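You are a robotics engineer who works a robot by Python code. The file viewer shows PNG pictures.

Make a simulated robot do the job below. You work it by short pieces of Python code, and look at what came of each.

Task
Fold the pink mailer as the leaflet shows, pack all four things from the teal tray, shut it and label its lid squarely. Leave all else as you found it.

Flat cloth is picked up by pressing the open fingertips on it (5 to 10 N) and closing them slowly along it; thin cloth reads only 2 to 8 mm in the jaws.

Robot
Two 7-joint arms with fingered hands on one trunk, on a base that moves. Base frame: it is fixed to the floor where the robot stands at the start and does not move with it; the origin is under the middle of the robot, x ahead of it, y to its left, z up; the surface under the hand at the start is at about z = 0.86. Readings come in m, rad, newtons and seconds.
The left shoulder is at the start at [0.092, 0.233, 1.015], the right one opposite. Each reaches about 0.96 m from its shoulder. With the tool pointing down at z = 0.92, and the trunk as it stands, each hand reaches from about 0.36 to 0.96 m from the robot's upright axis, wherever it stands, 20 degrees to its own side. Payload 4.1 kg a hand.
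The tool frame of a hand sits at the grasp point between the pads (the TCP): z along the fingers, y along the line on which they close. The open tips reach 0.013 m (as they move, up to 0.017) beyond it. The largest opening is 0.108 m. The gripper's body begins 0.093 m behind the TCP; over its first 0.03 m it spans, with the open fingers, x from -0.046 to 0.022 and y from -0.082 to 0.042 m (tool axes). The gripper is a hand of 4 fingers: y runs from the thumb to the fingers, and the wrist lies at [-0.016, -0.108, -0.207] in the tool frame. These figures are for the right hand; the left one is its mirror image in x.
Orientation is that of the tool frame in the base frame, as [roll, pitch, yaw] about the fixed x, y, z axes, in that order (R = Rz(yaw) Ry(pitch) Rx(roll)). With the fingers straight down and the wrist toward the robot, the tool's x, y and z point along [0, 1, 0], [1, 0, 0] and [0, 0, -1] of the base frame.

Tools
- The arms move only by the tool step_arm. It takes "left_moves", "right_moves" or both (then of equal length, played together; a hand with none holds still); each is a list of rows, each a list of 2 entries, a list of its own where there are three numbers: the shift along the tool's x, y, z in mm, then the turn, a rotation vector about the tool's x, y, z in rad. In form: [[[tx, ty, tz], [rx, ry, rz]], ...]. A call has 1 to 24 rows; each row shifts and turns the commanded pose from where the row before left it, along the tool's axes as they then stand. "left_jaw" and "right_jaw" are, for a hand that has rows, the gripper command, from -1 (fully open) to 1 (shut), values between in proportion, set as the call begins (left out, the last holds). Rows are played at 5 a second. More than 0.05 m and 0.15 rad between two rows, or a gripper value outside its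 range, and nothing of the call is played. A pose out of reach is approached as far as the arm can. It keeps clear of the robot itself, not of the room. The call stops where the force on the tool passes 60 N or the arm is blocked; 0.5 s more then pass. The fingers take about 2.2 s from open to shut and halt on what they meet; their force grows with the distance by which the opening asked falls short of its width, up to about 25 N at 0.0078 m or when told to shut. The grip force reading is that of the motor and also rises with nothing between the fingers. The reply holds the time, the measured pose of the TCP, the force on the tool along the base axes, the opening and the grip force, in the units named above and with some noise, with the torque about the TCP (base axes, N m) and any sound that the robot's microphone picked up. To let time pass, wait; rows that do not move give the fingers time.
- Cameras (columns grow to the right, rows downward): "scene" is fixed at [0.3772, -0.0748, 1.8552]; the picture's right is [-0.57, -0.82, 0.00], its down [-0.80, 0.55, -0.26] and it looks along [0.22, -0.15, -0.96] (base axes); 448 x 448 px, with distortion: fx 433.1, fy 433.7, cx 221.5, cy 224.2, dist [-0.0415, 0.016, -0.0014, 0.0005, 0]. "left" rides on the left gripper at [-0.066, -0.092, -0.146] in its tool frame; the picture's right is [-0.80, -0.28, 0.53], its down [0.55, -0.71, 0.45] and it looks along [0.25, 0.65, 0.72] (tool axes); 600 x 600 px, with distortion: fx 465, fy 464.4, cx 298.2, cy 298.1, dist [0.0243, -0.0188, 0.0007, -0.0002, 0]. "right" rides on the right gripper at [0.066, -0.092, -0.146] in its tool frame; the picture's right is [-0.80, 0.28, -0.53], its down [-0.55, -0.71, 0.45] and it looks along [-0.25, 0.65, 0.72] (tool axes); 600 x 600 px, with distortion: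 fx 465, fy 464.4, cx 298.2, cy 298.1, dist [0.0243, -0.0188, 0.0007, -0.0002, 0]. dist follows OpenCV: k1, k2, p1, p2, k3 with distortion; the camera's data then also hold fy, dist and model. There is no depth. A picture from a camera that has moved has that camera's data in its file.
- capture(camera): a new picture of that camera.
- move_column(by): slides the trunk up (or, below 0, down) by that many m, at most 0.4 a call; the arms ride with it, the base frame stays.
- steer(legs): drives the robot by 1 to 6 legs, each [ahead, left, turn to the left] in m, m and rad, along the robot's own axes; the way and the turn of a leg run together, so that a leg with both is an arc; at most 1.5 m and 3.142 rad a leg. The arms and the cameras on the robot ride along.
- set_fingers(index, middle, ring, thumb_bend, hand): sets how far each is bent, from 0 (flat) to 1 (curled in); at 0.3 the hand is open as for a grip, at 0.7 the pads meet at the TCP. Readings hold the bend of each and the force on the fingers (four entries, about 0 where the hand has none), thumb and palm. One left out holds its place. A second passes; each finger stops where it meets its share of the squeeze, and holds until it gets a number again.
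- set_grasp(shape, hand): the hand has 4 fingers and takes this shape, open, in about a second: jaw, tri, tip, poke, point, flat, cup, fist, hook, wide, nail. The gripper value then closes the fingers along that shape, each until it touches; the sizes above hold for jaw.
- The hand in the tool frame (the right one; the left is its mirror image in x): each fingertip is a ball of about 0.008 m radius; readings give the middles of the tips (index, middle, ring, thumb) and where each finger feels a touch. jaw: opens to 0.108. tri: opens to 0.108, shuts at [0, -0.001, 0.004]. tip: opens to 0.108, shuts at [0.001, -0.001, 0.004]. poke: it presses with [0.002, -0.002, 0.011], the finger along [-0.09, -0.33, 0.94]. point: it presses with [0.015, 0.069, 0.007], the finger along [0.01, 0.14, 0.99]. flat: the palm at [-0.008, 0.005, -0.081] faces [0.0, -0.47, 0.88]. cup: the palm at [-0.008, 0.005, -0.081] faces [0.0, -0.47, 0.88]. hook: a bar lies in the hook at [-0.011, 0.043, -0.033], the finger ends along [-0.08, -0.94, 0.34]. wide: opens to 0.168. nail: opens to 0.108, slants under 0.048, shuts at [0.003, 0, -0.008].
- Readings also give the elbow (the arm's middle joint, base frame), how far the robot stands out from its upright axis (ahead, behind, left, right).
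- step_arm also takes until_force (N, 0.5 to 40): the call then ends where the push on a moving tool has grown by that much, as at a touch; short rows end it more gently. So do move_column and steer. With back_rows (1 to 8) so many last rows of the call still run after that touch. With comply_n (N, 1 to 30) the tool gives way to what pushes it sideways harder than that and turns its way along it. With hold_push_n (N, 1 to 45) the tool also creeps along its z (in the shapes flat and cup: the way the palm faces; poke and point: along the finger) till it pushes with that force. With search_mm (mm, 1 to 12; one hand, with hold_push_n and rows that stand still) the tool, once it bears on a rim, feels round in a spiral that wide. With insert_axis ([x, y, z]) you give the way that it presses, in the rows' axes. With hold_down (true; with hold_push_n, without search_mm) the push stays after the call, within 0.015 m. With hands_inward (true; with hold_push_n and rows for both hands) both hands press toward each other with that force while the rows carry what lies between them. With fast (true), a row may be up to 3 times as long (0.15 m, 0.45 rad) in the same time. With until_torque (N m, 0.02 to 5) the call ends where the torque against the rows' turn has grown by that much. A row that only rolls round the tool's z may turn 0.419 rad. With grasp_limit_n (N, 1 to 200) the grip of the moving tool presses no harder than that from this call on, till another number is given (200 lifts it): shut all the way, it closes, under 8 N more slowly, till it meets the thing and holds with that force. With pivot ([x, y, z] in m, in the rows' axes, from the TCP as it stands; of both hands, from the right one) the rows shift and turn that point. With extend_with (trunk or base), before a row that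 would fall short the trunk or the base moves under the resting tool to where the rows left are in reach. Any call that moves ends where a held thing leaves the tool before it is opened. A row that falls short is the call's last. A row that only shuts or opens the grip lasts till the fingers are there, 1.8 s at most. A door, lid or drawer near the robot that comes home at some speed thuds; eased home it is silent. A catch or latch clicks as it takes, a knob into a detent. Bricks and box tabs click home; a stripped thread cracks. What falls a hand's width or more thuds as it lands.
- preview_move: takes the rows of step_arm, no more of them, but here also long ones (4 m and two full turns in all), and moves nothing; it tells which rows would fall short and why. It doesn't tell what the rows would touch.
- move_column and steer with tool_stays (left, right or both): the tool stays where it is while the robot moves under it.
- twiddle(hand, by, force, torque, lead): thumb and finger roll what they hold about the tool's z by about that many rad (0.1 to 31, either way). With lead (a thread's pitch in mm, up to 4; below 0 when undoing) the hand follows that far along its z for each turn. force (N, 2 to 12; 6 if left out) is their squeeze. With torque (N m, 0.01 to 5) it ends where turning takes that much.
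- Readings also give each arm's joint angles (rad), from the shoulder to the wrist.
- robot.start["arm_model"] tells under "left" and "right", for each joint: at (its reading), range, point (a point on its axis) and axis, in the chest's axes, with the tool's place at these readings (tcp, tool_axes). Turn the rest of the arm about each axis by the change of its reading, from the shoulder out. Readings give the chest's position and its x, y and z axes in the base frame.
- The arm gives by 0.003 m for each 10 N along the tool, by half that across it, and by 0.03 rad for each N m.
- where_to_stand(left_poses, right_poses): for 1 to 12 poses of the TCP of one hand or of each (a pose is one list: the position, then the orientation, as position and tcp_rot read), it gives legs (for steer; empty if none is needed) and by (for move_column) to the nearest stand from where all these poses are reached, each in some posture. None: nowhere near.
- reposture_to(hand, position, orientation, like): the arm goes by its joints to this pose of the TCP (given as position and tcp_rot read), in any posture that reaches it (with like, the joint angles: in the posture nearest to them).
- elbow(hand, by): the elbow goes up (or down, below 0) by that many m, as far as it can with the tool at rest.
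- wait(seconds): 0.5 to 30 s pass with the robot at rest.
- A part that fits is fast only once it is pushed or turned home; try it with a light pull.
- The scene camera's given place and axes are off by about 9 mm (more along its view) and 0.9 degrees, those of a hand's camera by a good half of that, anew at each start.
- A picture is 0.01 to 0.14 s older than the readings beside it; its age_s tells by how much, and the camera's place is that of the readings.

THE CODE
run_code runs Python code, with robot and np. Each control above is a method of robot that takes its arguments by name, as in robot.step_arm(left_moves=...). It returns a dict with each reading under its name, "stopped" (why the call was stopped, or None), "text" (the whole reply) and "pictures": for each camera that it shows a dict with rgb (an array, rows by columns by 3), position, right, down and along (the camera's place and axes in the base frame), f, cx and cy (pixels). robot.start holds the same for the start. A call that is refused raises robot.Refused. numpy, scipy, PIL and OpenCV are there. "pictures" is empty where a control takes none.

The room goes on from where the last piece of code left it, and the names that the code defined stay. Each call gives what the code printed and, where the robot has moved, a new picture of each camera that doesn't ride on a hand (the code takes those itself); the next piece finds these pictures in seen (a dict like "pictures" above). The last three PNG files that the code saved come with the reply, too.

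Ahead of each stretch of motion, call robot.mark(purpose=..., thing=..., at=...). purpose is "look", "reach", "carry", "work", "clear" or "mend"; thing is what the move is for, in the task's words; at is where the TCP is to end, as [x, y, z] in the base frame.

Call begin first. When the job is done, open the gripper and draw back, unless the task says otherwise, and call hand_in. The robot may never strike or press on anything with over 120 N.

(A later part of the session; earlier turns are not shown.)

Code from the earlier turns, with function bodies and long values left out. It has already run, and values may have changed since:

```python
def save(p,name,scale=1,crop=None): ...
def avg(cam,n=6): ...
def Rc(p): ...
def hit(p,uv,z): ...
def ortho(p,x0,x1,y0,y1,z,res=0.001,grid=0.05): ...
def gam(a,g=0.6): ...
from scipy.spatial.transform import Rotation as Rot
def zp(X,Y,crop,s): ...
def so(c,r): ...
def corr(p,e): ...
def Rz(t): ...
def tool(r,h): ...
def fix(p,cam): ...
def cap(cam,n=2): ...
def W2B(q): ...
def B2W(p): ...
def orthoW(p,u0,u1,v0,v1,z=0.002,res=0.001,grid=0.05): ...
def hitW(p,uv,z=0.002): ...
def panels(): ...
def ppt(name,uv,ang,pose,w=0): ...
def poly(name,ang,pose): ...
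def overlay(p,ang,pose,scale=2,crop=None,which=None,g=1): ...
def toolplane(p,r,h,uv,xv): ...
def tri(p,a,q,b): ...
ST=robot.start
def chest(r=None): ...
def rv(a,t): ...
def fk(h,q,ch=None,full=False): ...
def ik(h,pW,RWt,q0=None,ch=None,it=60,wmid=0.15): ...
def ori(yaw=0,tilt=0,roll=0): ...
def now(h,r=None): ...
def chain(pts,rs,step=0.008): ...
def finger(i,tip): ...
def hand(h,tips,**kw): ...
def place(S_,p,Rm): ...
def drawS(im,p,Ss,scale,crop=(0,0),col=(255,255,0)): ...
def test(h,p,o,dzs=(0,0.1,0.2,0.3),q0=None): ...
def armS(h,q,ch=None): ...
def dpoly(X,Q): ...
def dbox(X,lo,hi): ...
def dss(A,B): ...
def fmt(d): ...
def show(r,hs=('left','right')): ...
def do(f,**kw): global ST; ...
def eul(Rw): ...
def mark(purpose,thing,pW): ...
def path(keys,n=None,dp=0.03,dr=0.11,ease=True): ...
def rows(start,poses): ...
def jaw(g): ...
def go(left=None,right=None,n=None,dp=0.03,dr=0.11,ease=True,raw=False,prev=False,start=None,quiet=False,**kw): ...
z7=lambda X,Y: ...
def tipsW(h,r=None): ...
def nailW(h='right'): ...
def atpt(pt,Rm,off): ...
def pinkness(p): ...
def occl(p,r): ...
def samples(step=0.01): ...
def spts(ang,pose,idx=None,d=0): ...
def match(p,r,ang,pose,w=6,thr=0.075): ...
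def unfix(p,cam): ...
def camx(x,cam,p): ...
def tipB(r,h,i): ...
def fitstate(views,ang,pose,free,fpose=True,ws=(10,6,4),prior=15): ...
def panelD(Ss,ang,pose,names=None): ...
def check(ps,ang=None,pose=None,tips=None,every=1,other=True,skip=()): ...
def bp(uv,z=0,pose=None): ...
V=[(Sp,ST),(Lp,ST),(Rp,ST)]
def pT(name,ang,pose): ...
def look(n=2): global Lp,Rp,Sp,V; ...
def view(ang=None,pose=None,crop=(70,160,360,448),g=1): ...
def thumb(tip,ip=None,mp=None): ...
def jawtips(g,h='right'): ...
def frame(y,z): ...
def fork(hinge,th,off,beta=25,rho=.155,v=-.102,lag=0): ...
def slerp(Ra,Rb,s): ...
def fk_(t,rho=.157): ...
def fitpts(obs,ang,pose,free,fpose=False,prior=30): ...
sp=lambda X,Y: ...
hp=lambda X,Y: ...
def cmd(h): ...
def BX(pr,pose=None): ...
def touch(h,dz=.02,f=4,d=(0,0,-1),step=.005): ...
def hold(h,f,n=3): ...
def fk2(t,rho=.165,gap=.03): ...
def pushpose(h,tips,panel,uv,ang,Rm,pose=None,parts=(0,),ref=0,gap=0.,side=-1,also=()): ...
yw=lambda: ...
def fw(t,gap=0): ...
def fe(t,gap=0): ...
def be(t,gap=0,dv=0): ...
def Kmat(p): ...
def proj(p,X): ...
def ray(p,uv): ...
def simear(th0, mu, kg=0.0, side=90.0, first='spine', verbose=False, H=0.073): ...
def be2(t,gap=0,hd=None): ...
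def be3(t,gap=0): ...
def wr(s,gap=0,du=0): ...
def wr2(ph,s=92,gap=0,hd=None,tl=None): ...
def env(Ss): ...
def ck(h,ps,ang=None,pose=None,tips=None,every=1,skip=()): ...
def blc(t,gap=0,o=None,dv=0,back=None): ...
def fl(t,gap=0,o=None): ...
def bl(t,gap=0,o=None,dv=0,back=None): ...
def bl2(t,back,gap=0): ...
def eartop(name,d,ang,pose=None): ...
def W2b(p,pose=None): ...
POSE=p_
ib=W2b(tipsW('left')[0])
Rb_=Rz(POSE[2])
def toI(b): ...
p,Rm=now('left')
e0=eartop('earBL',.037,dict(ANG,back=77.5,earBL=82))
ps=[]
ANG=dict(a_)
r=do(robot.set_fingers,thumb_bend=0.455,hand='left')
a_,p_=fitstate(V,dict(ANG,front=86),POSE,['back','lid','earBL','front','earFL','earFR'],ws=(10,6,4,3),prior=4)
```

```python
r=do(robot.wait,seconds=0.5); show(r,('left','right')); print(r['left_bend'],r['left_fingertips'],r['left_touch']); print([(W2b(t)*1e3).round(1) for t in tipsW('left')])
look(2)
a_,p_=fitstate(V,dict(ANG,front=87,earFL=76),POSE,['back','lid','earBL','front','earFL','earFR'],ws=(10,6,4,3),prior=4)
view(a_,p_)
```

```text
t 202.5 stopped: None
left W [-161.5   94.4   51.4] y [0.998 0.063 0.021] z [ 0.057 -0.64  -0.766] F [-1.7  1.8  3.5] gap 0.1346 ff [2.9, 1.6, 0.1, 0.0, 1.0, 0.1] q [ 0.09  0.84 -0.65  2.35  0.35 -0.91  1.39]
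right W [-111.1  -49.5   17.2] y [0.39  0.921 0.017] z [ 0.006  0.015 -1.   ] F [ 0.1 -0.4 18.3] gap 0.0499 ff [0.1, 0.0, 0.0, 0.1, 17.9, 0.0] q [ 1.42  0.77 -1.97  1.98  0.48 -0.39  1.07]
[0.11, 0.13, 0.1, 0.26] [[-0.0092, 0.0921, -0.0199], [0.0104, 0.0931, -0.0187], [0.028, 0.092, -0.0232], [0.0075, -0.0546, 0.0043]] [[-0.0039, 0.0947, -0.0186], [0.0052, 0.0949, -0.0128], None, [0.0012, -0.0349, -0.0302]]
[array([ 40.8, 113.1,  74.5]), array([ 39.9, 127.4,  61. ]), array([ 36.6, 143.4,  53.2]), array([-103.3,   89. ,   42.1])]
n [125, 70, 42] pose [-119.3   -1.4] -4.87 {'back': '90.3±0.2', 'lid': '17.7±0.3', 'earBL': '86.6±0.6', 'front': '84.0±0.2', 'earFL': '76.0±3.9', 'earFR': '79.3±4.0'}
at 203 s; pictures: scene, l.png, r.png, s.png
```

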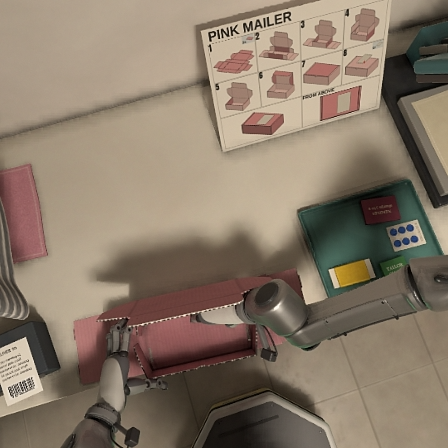

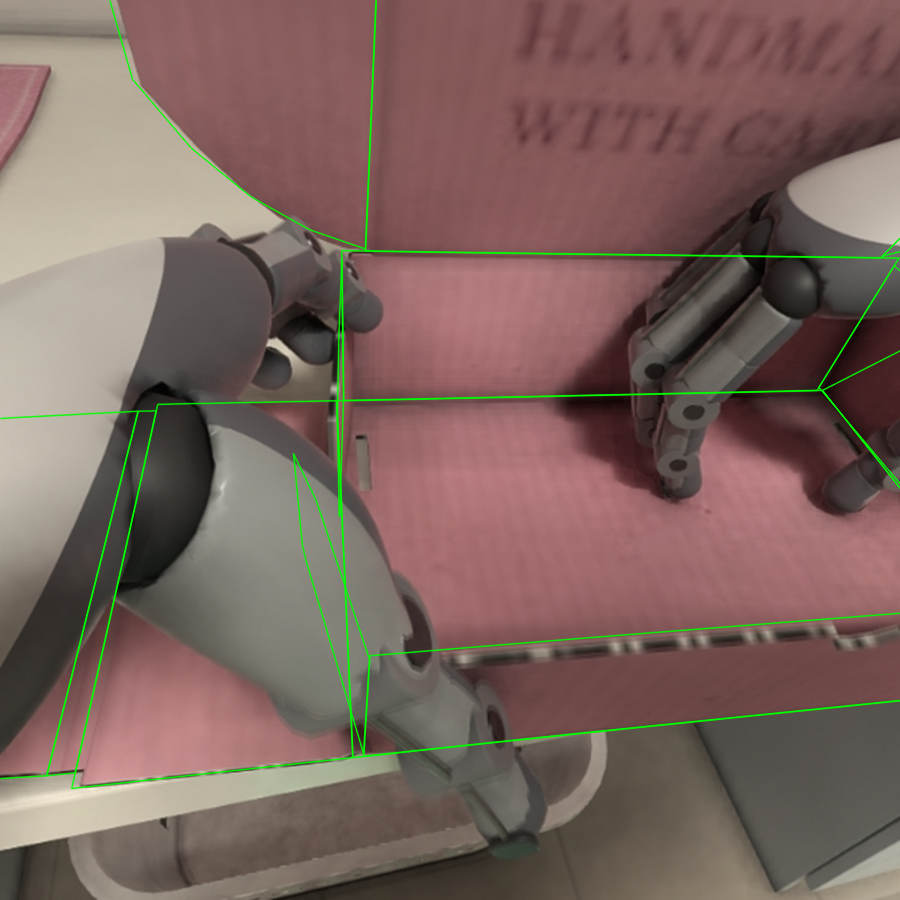

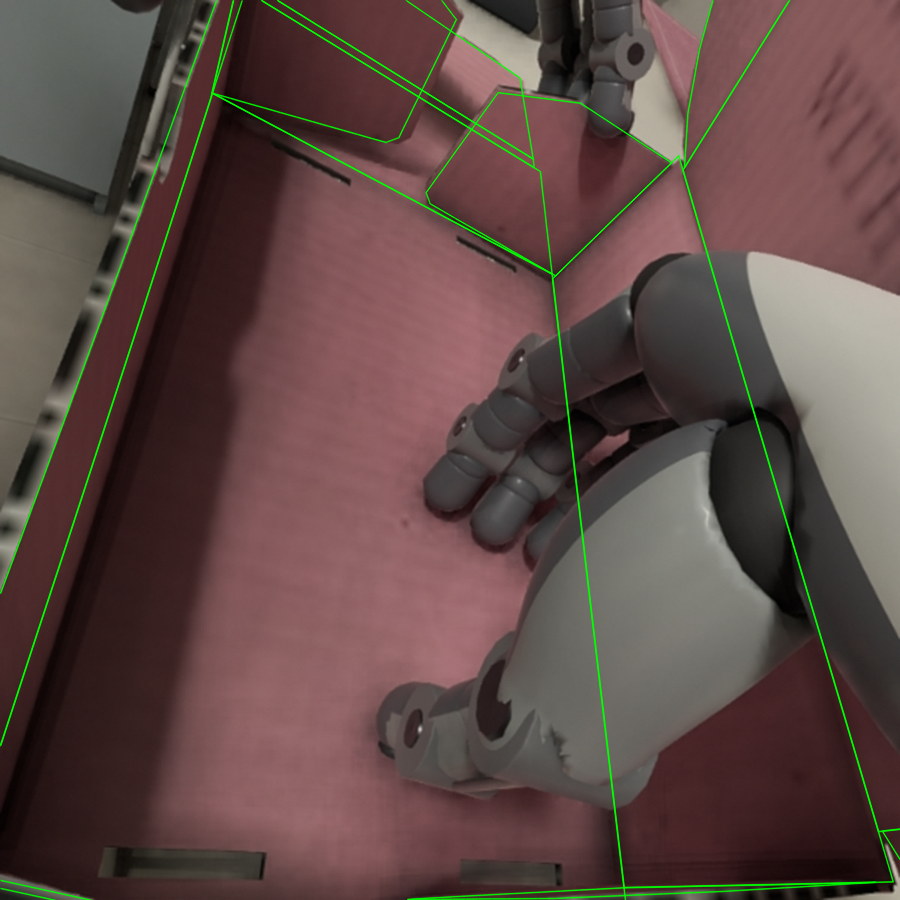

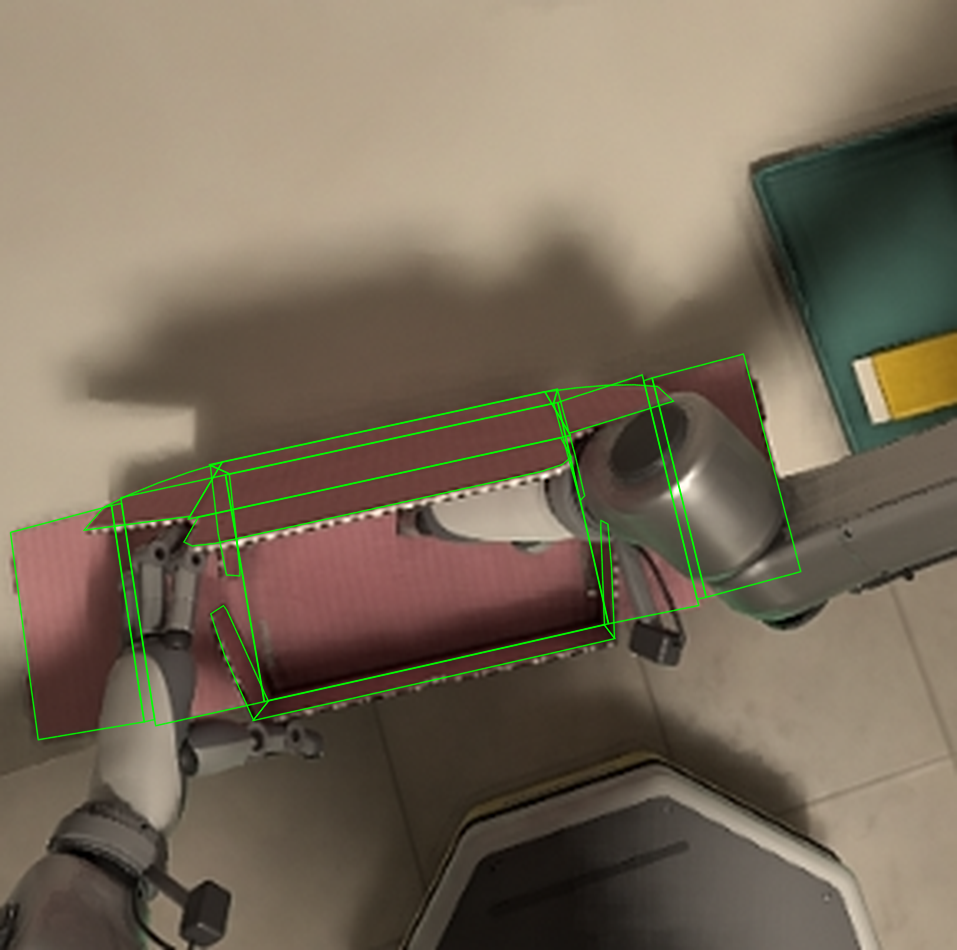

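```python
ANG=dict(a_); POSE=p_
r=do(robot.set_fingers,thumb_bend=0.492,hand='left'); show(r,('left',)); print(r['left_bend'],r['left_fingertips'],r['left_touch'])
p,Rm=now('left'); dn_=Rm.T@np.array([0,0,-1.]); print(dn_)
try:
    r=do(robot.step_arm,left_moves=[[[0,0,0],[0,0,0]]]*4,hold_push_n=7,hold_down=True,insert_axis=[float(x_) for x_ in dn_]); show(r,('left','right')); print(r['text'][:600]); print(r['left_fingertips'],r['left_touch'])
except robot.Refused as e_: print('refused',e_)
print([(W2b(t)*1e3).round(1) for t in tipsW('left')])
look(2)
a_,p_=fitstate(V,dict(ANG,front=88.5),POSE,['back','lid','earBL','front','earFL','earFR'],ws=(10,6,4,3),prior=4)
view(a_,p_)
```

```text
t 203.7 stopped: None
left W [-161.4   94.4   51.2] y [0.998 0.063 0.02 ] z [ 0.055 -0.64  -0.767] F [-1.5  0.4  3.7] gap 0.1409 ff [2.8, 2.0, 0.0, 0.0, 0.3, 0.0] q [ 0.09  0.84 -0.65  2.35  0.35 -0.91  1.39]
[0.11, 0.13, 0.1, 0.27] [[-0.0091, 0.0921, -0.0199], [0.0104, 0.0931, -0.0187], [0.028, 0.092, -0.0232], [0.0065, -0.0616, 0.0019]] [[-0.0029, 0.0949, -0.0194], [0.0048, 0.0949, -0.0129], None, [0.003, -0.0392, -0.0292]]
[ 0.6419 -0.0196  0.7665]
t 204.8 stopped: stopped in row 4 (left hand): the held thing left the tool; the commanded pose is now the measured one
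left W [-160.5   93.8   51.2] y [0.998 0.061 0.03 ] z [ 0.062 -0.639 -0.767] F [ 0.1 -0.3  2.8] gap 0.143 ff [2.4, 1.8, 0.1, 0.0, 1.0, 0.1] q [ 0.08  0.84 -0.65  2.35  0.34 -0.9   1.39]
right W [-111.   -49.5   17.2] y [0.389 0.921 0.017] z [ 0.007  0.015 -1.   ] F [-1.9 -1.9 18.2] gap 0.0499 ff [0.0, 0.0, 0.1, 0.0, 18.1, 0.1] q [ 1.42  0.77 -1.97  1.98  0.48 -0.39  1.07]
  > left joints allow a turn about the tool's z of: [6.283, -1.745]
  > stopped in row 4 (left hand): the held thing left the tool; the commanded pose is now the measured one
time: 204.8
left_position: [0.4303, 0.0544, 0.9112]
left_tcp_rot: [3.102, 0.696, 1.309]
left_force: [0.0, -0.3, 2.8]
left_mean force: [-1.18, 1.15, 3.77]
left_ft_torque: [0.02, -0.11, -0.01]
left_finger_gap: 0.143
left_grasp_force: 2.7
left_shape: fingers
left_bend: [0.11, 0.13, 0.1, 0.22]
left_finger forces: [2.4, 1.8, 0.1, 0.0, 1.0, 0.1]
left_fingertips: [[-0.0091, 0.0921, -0.0199], [0.0097, 0.0933, -0.0202], [0.028, 0.092, -0.0232], [0.0083, -0.064, -0.0004]]
left_touch: [[-0.0023, 0.0953, -0.019], [0.0056, 0.0938, -0.0142], -, [0.0023, -0.0388, -0.0311]]
left_joint angles: [0.084, 0.84, -0
[[-0.0091, 0.0921, -0.0199], [0.0097, 0.0933, -0.0202], [0.028, 0.092, -0.0232], [0.0083, -0.064, -0.0004]] [[-0.0023, 0.0953, -0.019], [0.0056, 0.0938, -0.0142], None, [0.0023, -0.0388, -0.0311]]
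[array([ 40.5, 110.4,  75.1]), array([ 39.9, 125.1,  63.3]), array([ 36.6, 140.7,  53.8]), array([-113.2,   88.7,   44.2])]
n [110, 55, 32] pose [-118.8   -1.3] -4.95 {'back': '90.8±0.2', 'lid': '17.1±0.3', 'earBL': '92.8±0.6', 'front': '86.9±2.1', 'earFL': '85.0±0.7', 'earFR': '79.3±4.0'}
at 205 s; pictures: scene, l.png, r.png, s.png
```

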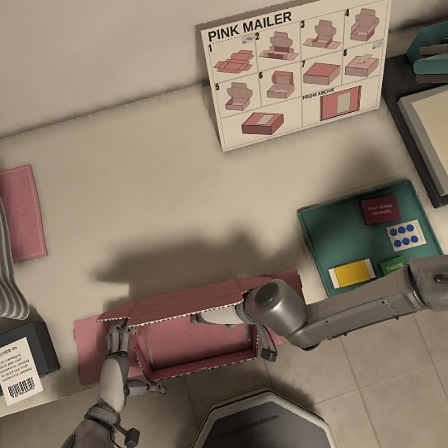

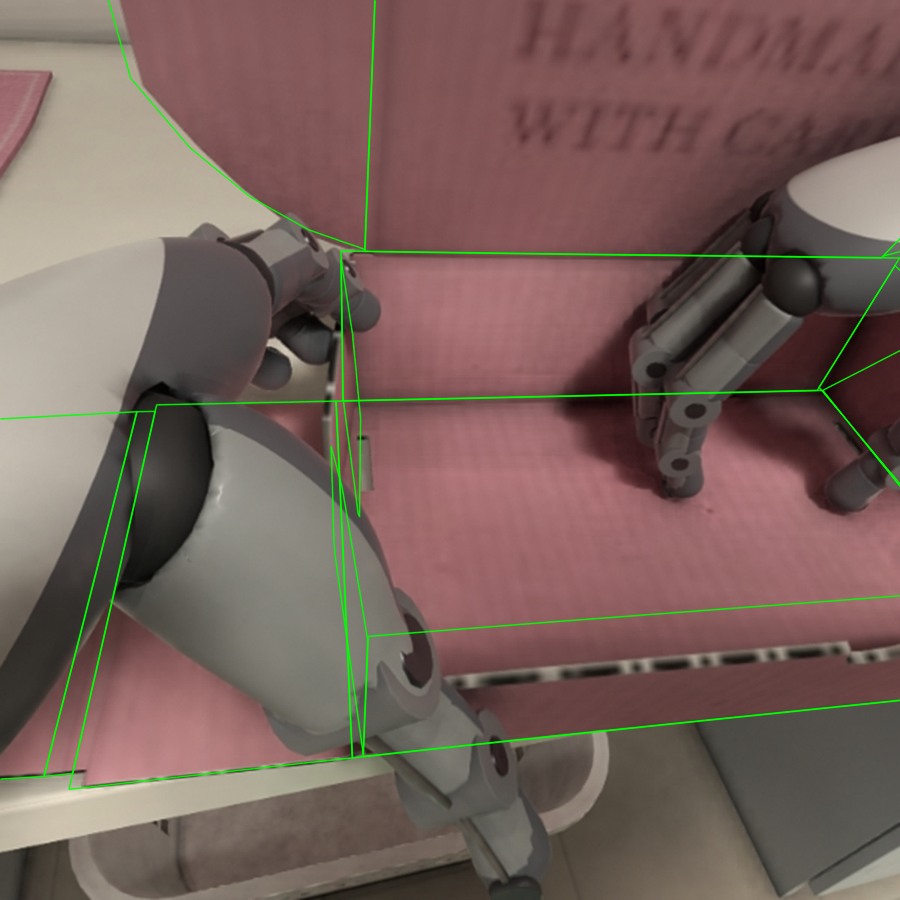

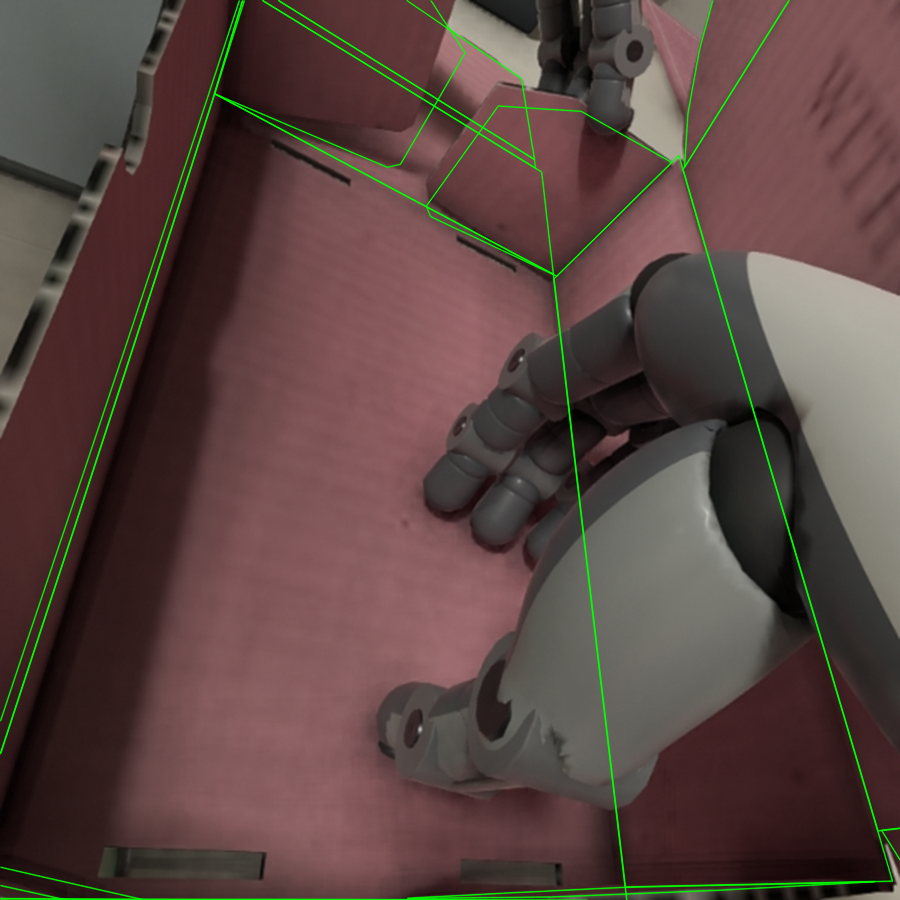

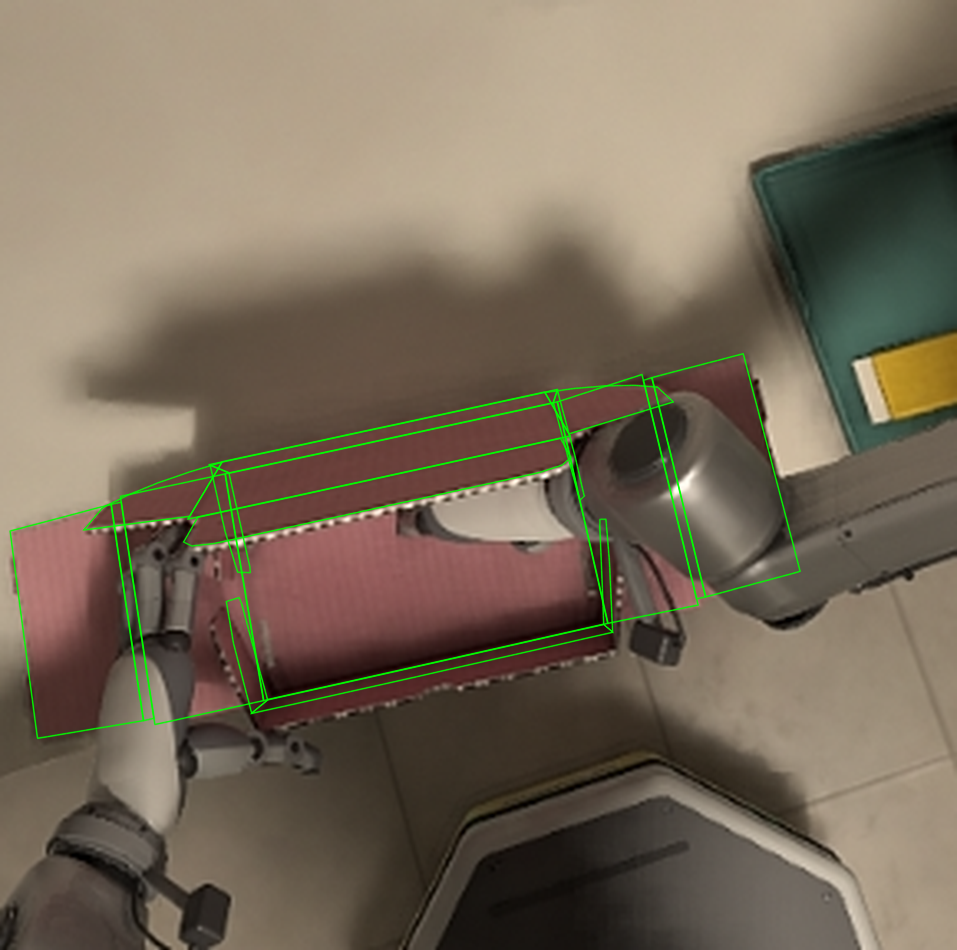

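```python
r=do(robot.step_arm,left_moves=[[[0,0,0],[0,0,0]]],grasp_limit_n=200); show(r,('left',)); print(r['left_bend'],r['left_fingertips'][3],r['left_grasp_force'])
r=do(robot.set_fingers,thumb_bend=0.5,hand='left'); show(r,('left',)); print(r['left_bend'],r['left_fingertips'][3],r['left_touch'],r['left_grasp_force']); print(r['text'][-500:])
r=do(robot.wait,seconds=0.8); show(r,('left',)); print(r['left_bend'],r['left_fingertips'][3],r['left_touch'],r['left_grasp_force'])
look(1)
a_,p_=fitstate(V,dict(ANG,front=84),POSE,['back','lid','earBL','front'],ws=(14,10,6,4,3),prior=4)
view(a_,p_)
```

```text
t 205.8 stopped: stopped in row 1 (left hand): the held thing left the tool; the commanded pose is now the measured one
left W [-160.2   94.2   51.2] y [0.998 0.059 0.031] z [ 0.062 -0.638 -0.767] F [-1.2  0.4  1.5] gap 0.1438 ff [2.1, 1.8, 0.1, 0.0, 0.6, 0.1] q [ 0.08  0.84 -0.65  2.35  0.34 -0.9   1.38]
  > left joints allow a turn about the tool's z of: [6.283, -1.745]
  > stopped in row 1 (left hand): the held thing left the tool; the commanded pose is now the measured one
[0.11, 0.13, 0.1, 0.23] [0.0088, -0.0651, 0.0001] 2.5
t 207.0 stopped: None
left W [-160.2   94.3   51.3] y [0.998 0.059 0.031] z [ 0.062 -0.638 -0.767] F [-0.4  0.7  0.5] gap 0.14 ff [2.1, 1.8, 0.1, 0.1, 0.8, 0.1] q [ 0.08  0.84 -0.65  2.35  0.34 -0.9   1.38]
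[0.11, 0.13, 0.1, 0.26] [0.0069, -0.0597, 0.003] [[-0.0032, 0.0956, -0.0181], [0.0065, 0.0949, -0.0135], None, [0.0018, -0.0376, -0.0309]] 2.2
01, 0.0318, 0.0035], [-0.0269, 0.0331, 0.0001], [-0.003, -0.0326, 0.0028]]
right_touch: [-, -, -, [0.001, -0.0368, 0.0136]]
right_joint angles: [1.424, 0.77, -1.972, 1.977, 0.478, -0.387, 1.072]
right_elbow: [0.2255, -0.4445, 1.2625]
trunk travel left (down, up): [-0.766, 0.174]
robot x, y, heading: [-0.0845, 0.0609, -0.291]
stands out: [0.601, 0.289, 0.593, 0.472]
chest position: [-0.0786, 0.0588, 1.2593]
chest axes: [[0.9577, -0.2877, -0.0015], [0.2877, 0.9577, -0.0007], [0.0016, 0.0002, 1.0]]
t 207.8 stopped: None
left W [-160.2   94.3   51.3] y [0.998 0.06  0.031] z [ 0.063 -0.638 -0.767] F [-0.2  0.7  1.3] gap 0.1399 ff [2.2, 2.0, 0.0, 0.0, 0.7, 0.0] q [ 0.08  0.84 -0.65  2.35  0.34 -0.9   1.38]
[0.11, 0.13, 0.1, 0.27] [0.0069, -0.0597, 0.003] [[-0.0022, 0.095, -0.019], [0.0054, 0.0937, -0.0138], None, [0.0028, -0.0383, -0.0312]] 2.3
n [117, 60, 30] pose [-119.8   -1.9] -4.91 {'back': '90.0±0.2', 'lid': '17.8±0.3', 'earBL': '91.0±0.7', 'front': '79.6±0.3'}
at 208 s; pictures: scene, l.png, r.png, s.png
```

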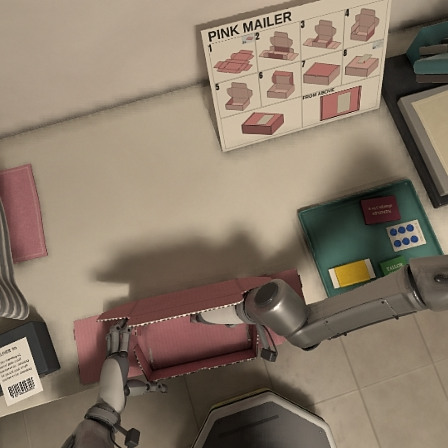

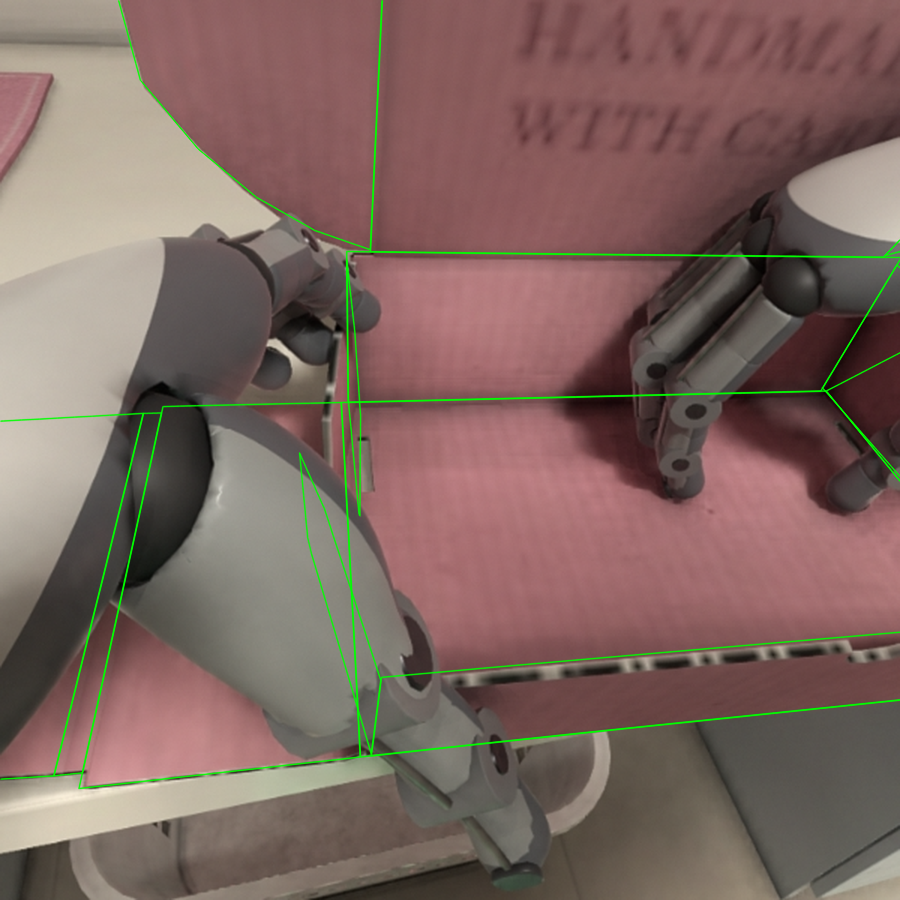

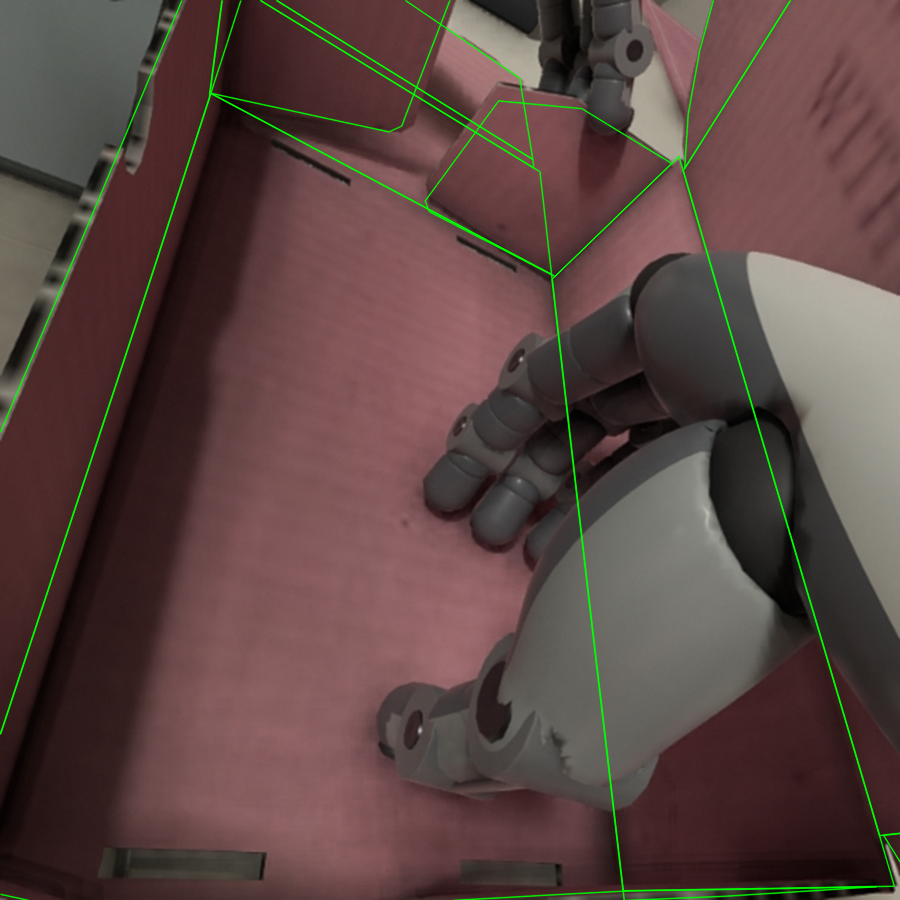

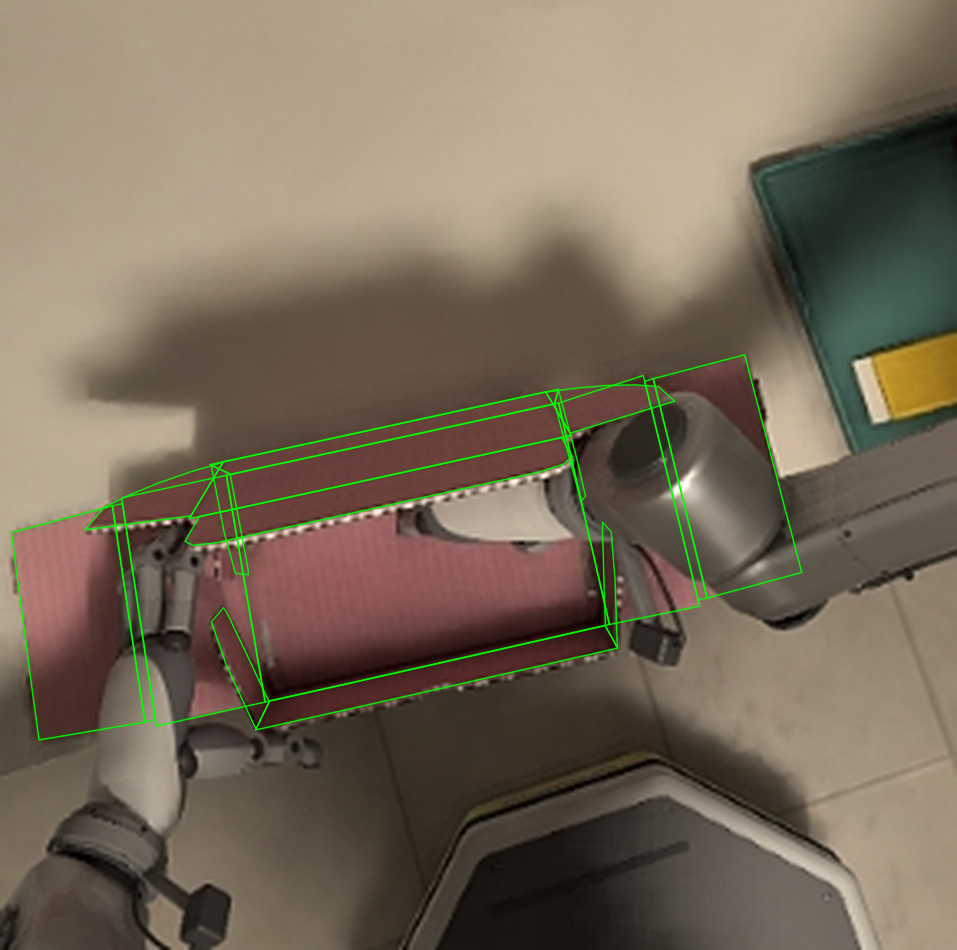

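```python
r=do(robot.set_fingers,thumb_bend=0.30,hand='left'); show(r,('left',)); print(r['left_bend'],r['left_fingertips'][3],r['left_touch'],r['left_grasp_force'])
p,Rm=now('left'); TWn=np.array(r['left_fingertips']); piv=p+Rm@np.array([.001,.094,-.016])
Rt=rv((0,0,1),np.radians(5))@rv((0,1,0),-np.radians(2)); d=Rb_@np.array([.0045,0,0.0002])
ps=[]
for f in(.25,.6,.9,1):
    Q=Rot.from_rotvec(Rot.from_matrix(Rt).as_rotvec()*f).as_matrix(); ps.append((piv+d*f+Q@(p-piv),Q@Rm))
ck('left',ps[-1:],dict(ANG,front=86,back=87),tips=TWn)
r=go(left=ps,raw=True); print(r['left_bend'],r['left_fingertips'],r['left_touch'],r['left_grasp_force'])
look(2)
a_,p_=fitstate(V,dict(ANG,front=85,back=88),POSE,['back','lid','earBL','front'],ws=(14,10,6,4,3),prior=4)
view(a_,p_)
```

```text
t 209.1 stopped: None
left W [-160.3   94.3   51.4] y [0.998 0.061 0.03 ] z [ 0.062 -0.64  -0.766] F [-0.6  0.6  1.8] gap 0.1365 ff [2.2, 1.8, 0.1, 0.0, 1.0, 0.0] q [ 0.08  0.84 -0.65  2.35  0.34 -0.9   1.38]
[0.11, 0.13, 0.1, 0.28] [0.0069, -0.0561, 0.0026] [[-0.0028, 0.095, -0.019], [0.0064, 0.0943, -0.0141], None, [0.0032, -0.0383, -0.0298]] 2.3
0 [-153   86   48] e0 m0.18  [idx:earBL -2] [mid:earBL 0] [thb:front 2] [thb:earFL 5] LR 94
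t 209.9 stopped: stopped in row 2 (left hand): the held thing left the tool; the commanded pose is now the measured one
left W [-160.2   94.    51.2] y [0.998 0.061 0.034] z [ 0.065 -0.639 -0.767] F [0.6 0.3 0.6] gap 0.1408 ff [2.1, 1.9, 0.0, 0.0, 0.0, 0.0] q [ 0.08  0.84 -0.65  2.35  0.33 -0.9   1.38]
  > left joints allow a turn about the tool's z of: [6.283, -1.745]
  > stopped in row 2 (left hand): the held thing left the tool; the commanded pose is now the measured one
[0.11, 0.13, 0.1, 0.3] [[-0.0081, 0.0926, -0.0201], [0.01, 0.0932, -0.0185], [0.028, 0.092, -0.0232], [0.0082, -0.062, 0.0015]] [[-0.0027, 0.0946, -0.0189], [0.0064, 0.0934, -0.0126], None, None] 1.7
n [123, 60, 33] pose [-120.    -1.2] -4.91 {'back': '89.8±0.2', 'lid': '18.0±0.4', 'earBL': '85.8±0.6', 'front': '76.8±0.2'}
at 210 s; pictures: scene, l.png, r.png, s.png
```

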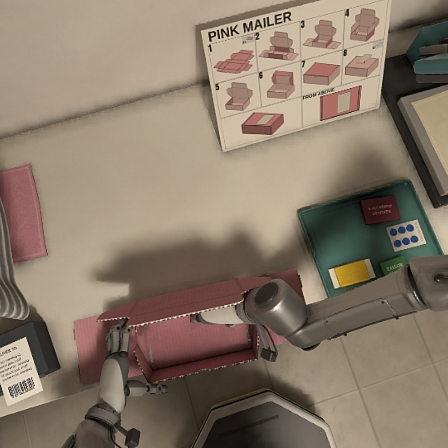

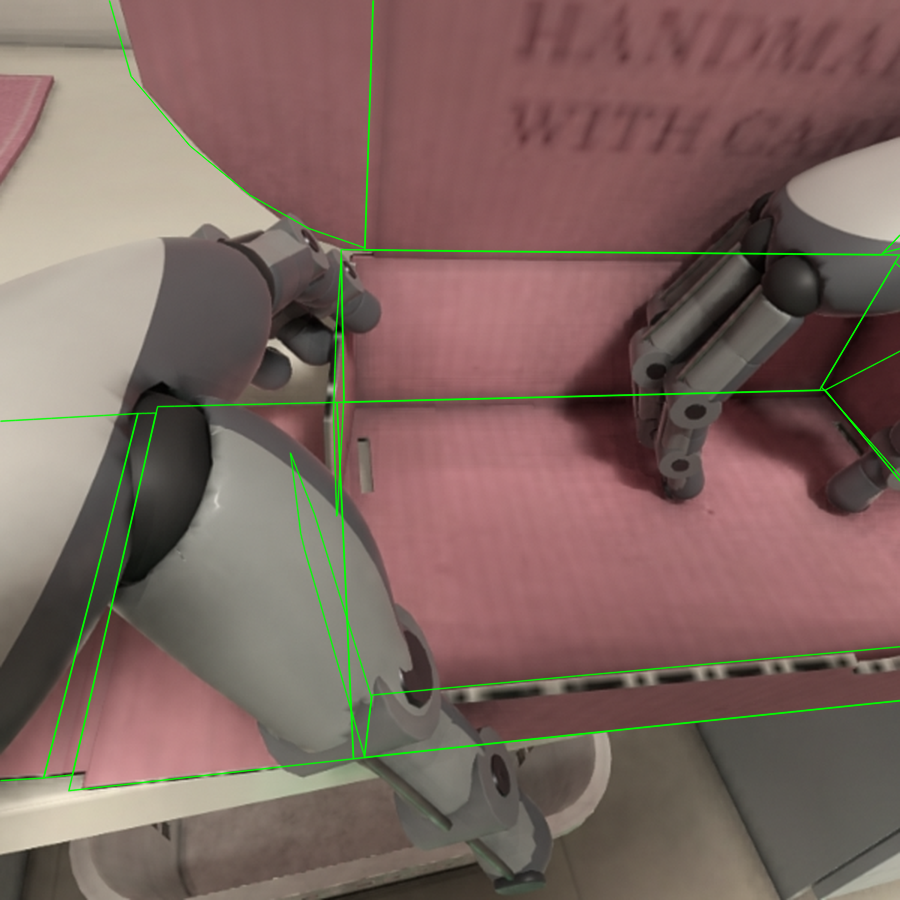

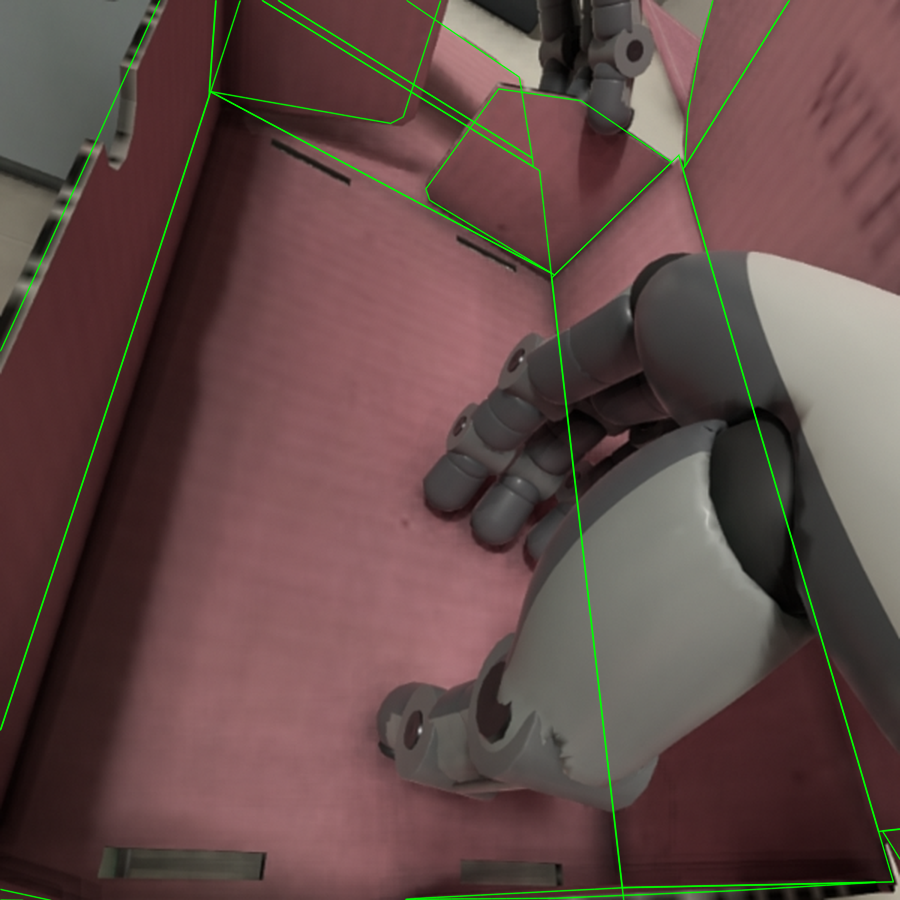

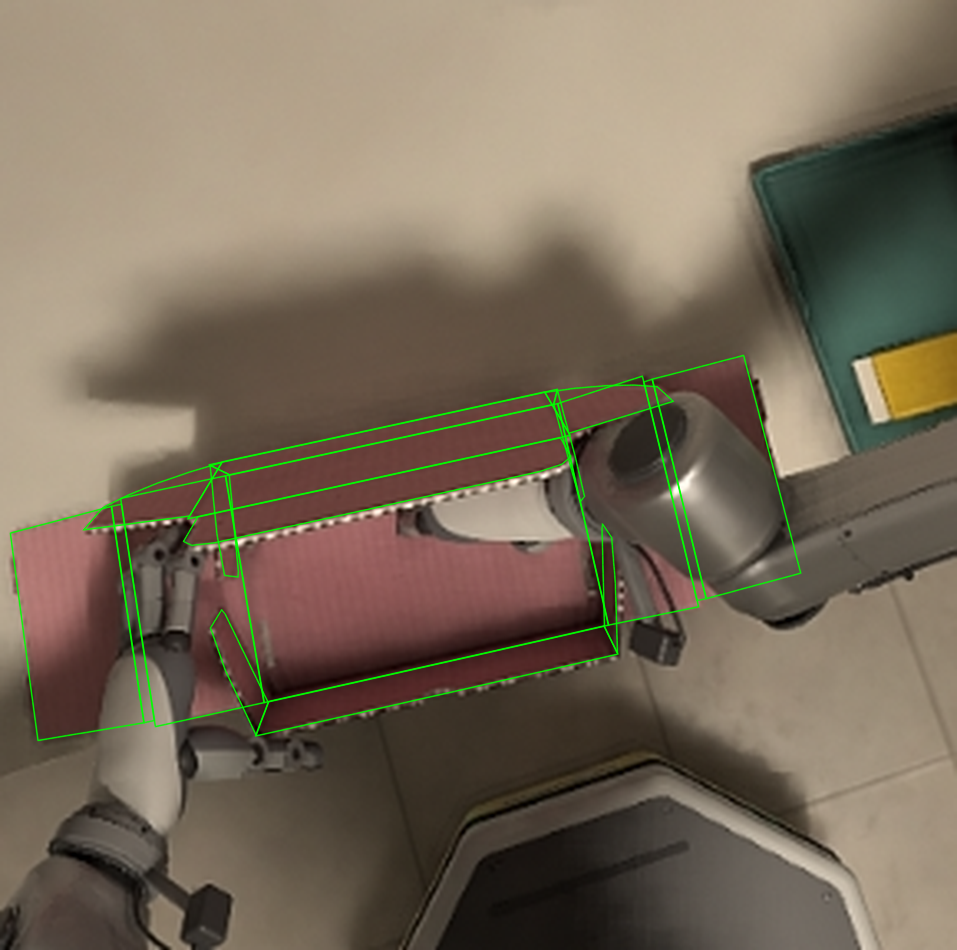

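```python
ANG=dict(a_); POSE=p_; Rb_=Rz(POSE[2])
p,Rm=now('left'); TWn=np.array(ST['left_fingertips']); piv=p+Rm@np.array([.001,.094,-.016])
Rt=rv((0,0,1),np.radians(9))@rv((0,1,0),-np.radians(3)); d=Rb_@np.array([.0045,-.001,-0.0003])
ps=[]
for f in(.2,.45,.7,.9,1):
    Q=Rot.from_rotvec(Rot.from_matrix(Rt).as_rotvec()*f).as_matrix(); ps.append((piv+d*f+Q@(p-piv),Q@Rm))
ck('left',ps[-1:],dict(ANG,front=86,back=87),tips=TWn)
r=go(left=ps,raw=True); print(r['left_bend'],r['left_fingertips'],r['left_touch'],r['left_grasp_force'])
look(2)
a_,p_=fitstate(V,dict(ANG,front=85,back=88),POSE,['back','lid','earBL','front'],ws=(14,10,6,4,3),prior=4)
view(a_,p_)
```

```text
0 [-151   78   46] e0 m0.19 table 39 [idx:earBL -1] [mid:earBL -2] [thb:front 3] [thb:earFL 10] LR 93
t 211.3 stopped: None
left W [-152.5   81.5   47.8] y [0.973 0.214 0.09 ] z [ 0.205 -0.611 -0.765] F [-2.4  1.1  4.3] gap 0.1432 ff [3.6, 2.0, 0.0, 0.0, 0.9, 0.0] q [ 0.03  0.66 -0.66  2.34  0.06 -1.    1.45]
  > left joints allow a turn about the tool's z of: [5.934, -1.047]
[0.12, 0.13, 0.1, 0.28] [[-0.0092, 0.0916, -0.0207], [0.01, 0.0932, -0.0185], [0.028, 0.092, -0.0232], [0.0084, -0.0644, 0.0011]] [[-0.0032, 0.0964, -0.0179], [0.0062, 0.0896, -0.0165], None, [0.0, -0.0399, -0.0387]] 3.0
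n [114, 51, 22] pose [-118.5   -3.2] -5.08 {'back': '88.4±0.2', 'lid': '16.7±0.4', 'earBL': '83.4±0.7', 'front': '81.6±0.2'}
at 211 s; pictures: scene, l.png, r.png, s.png
```

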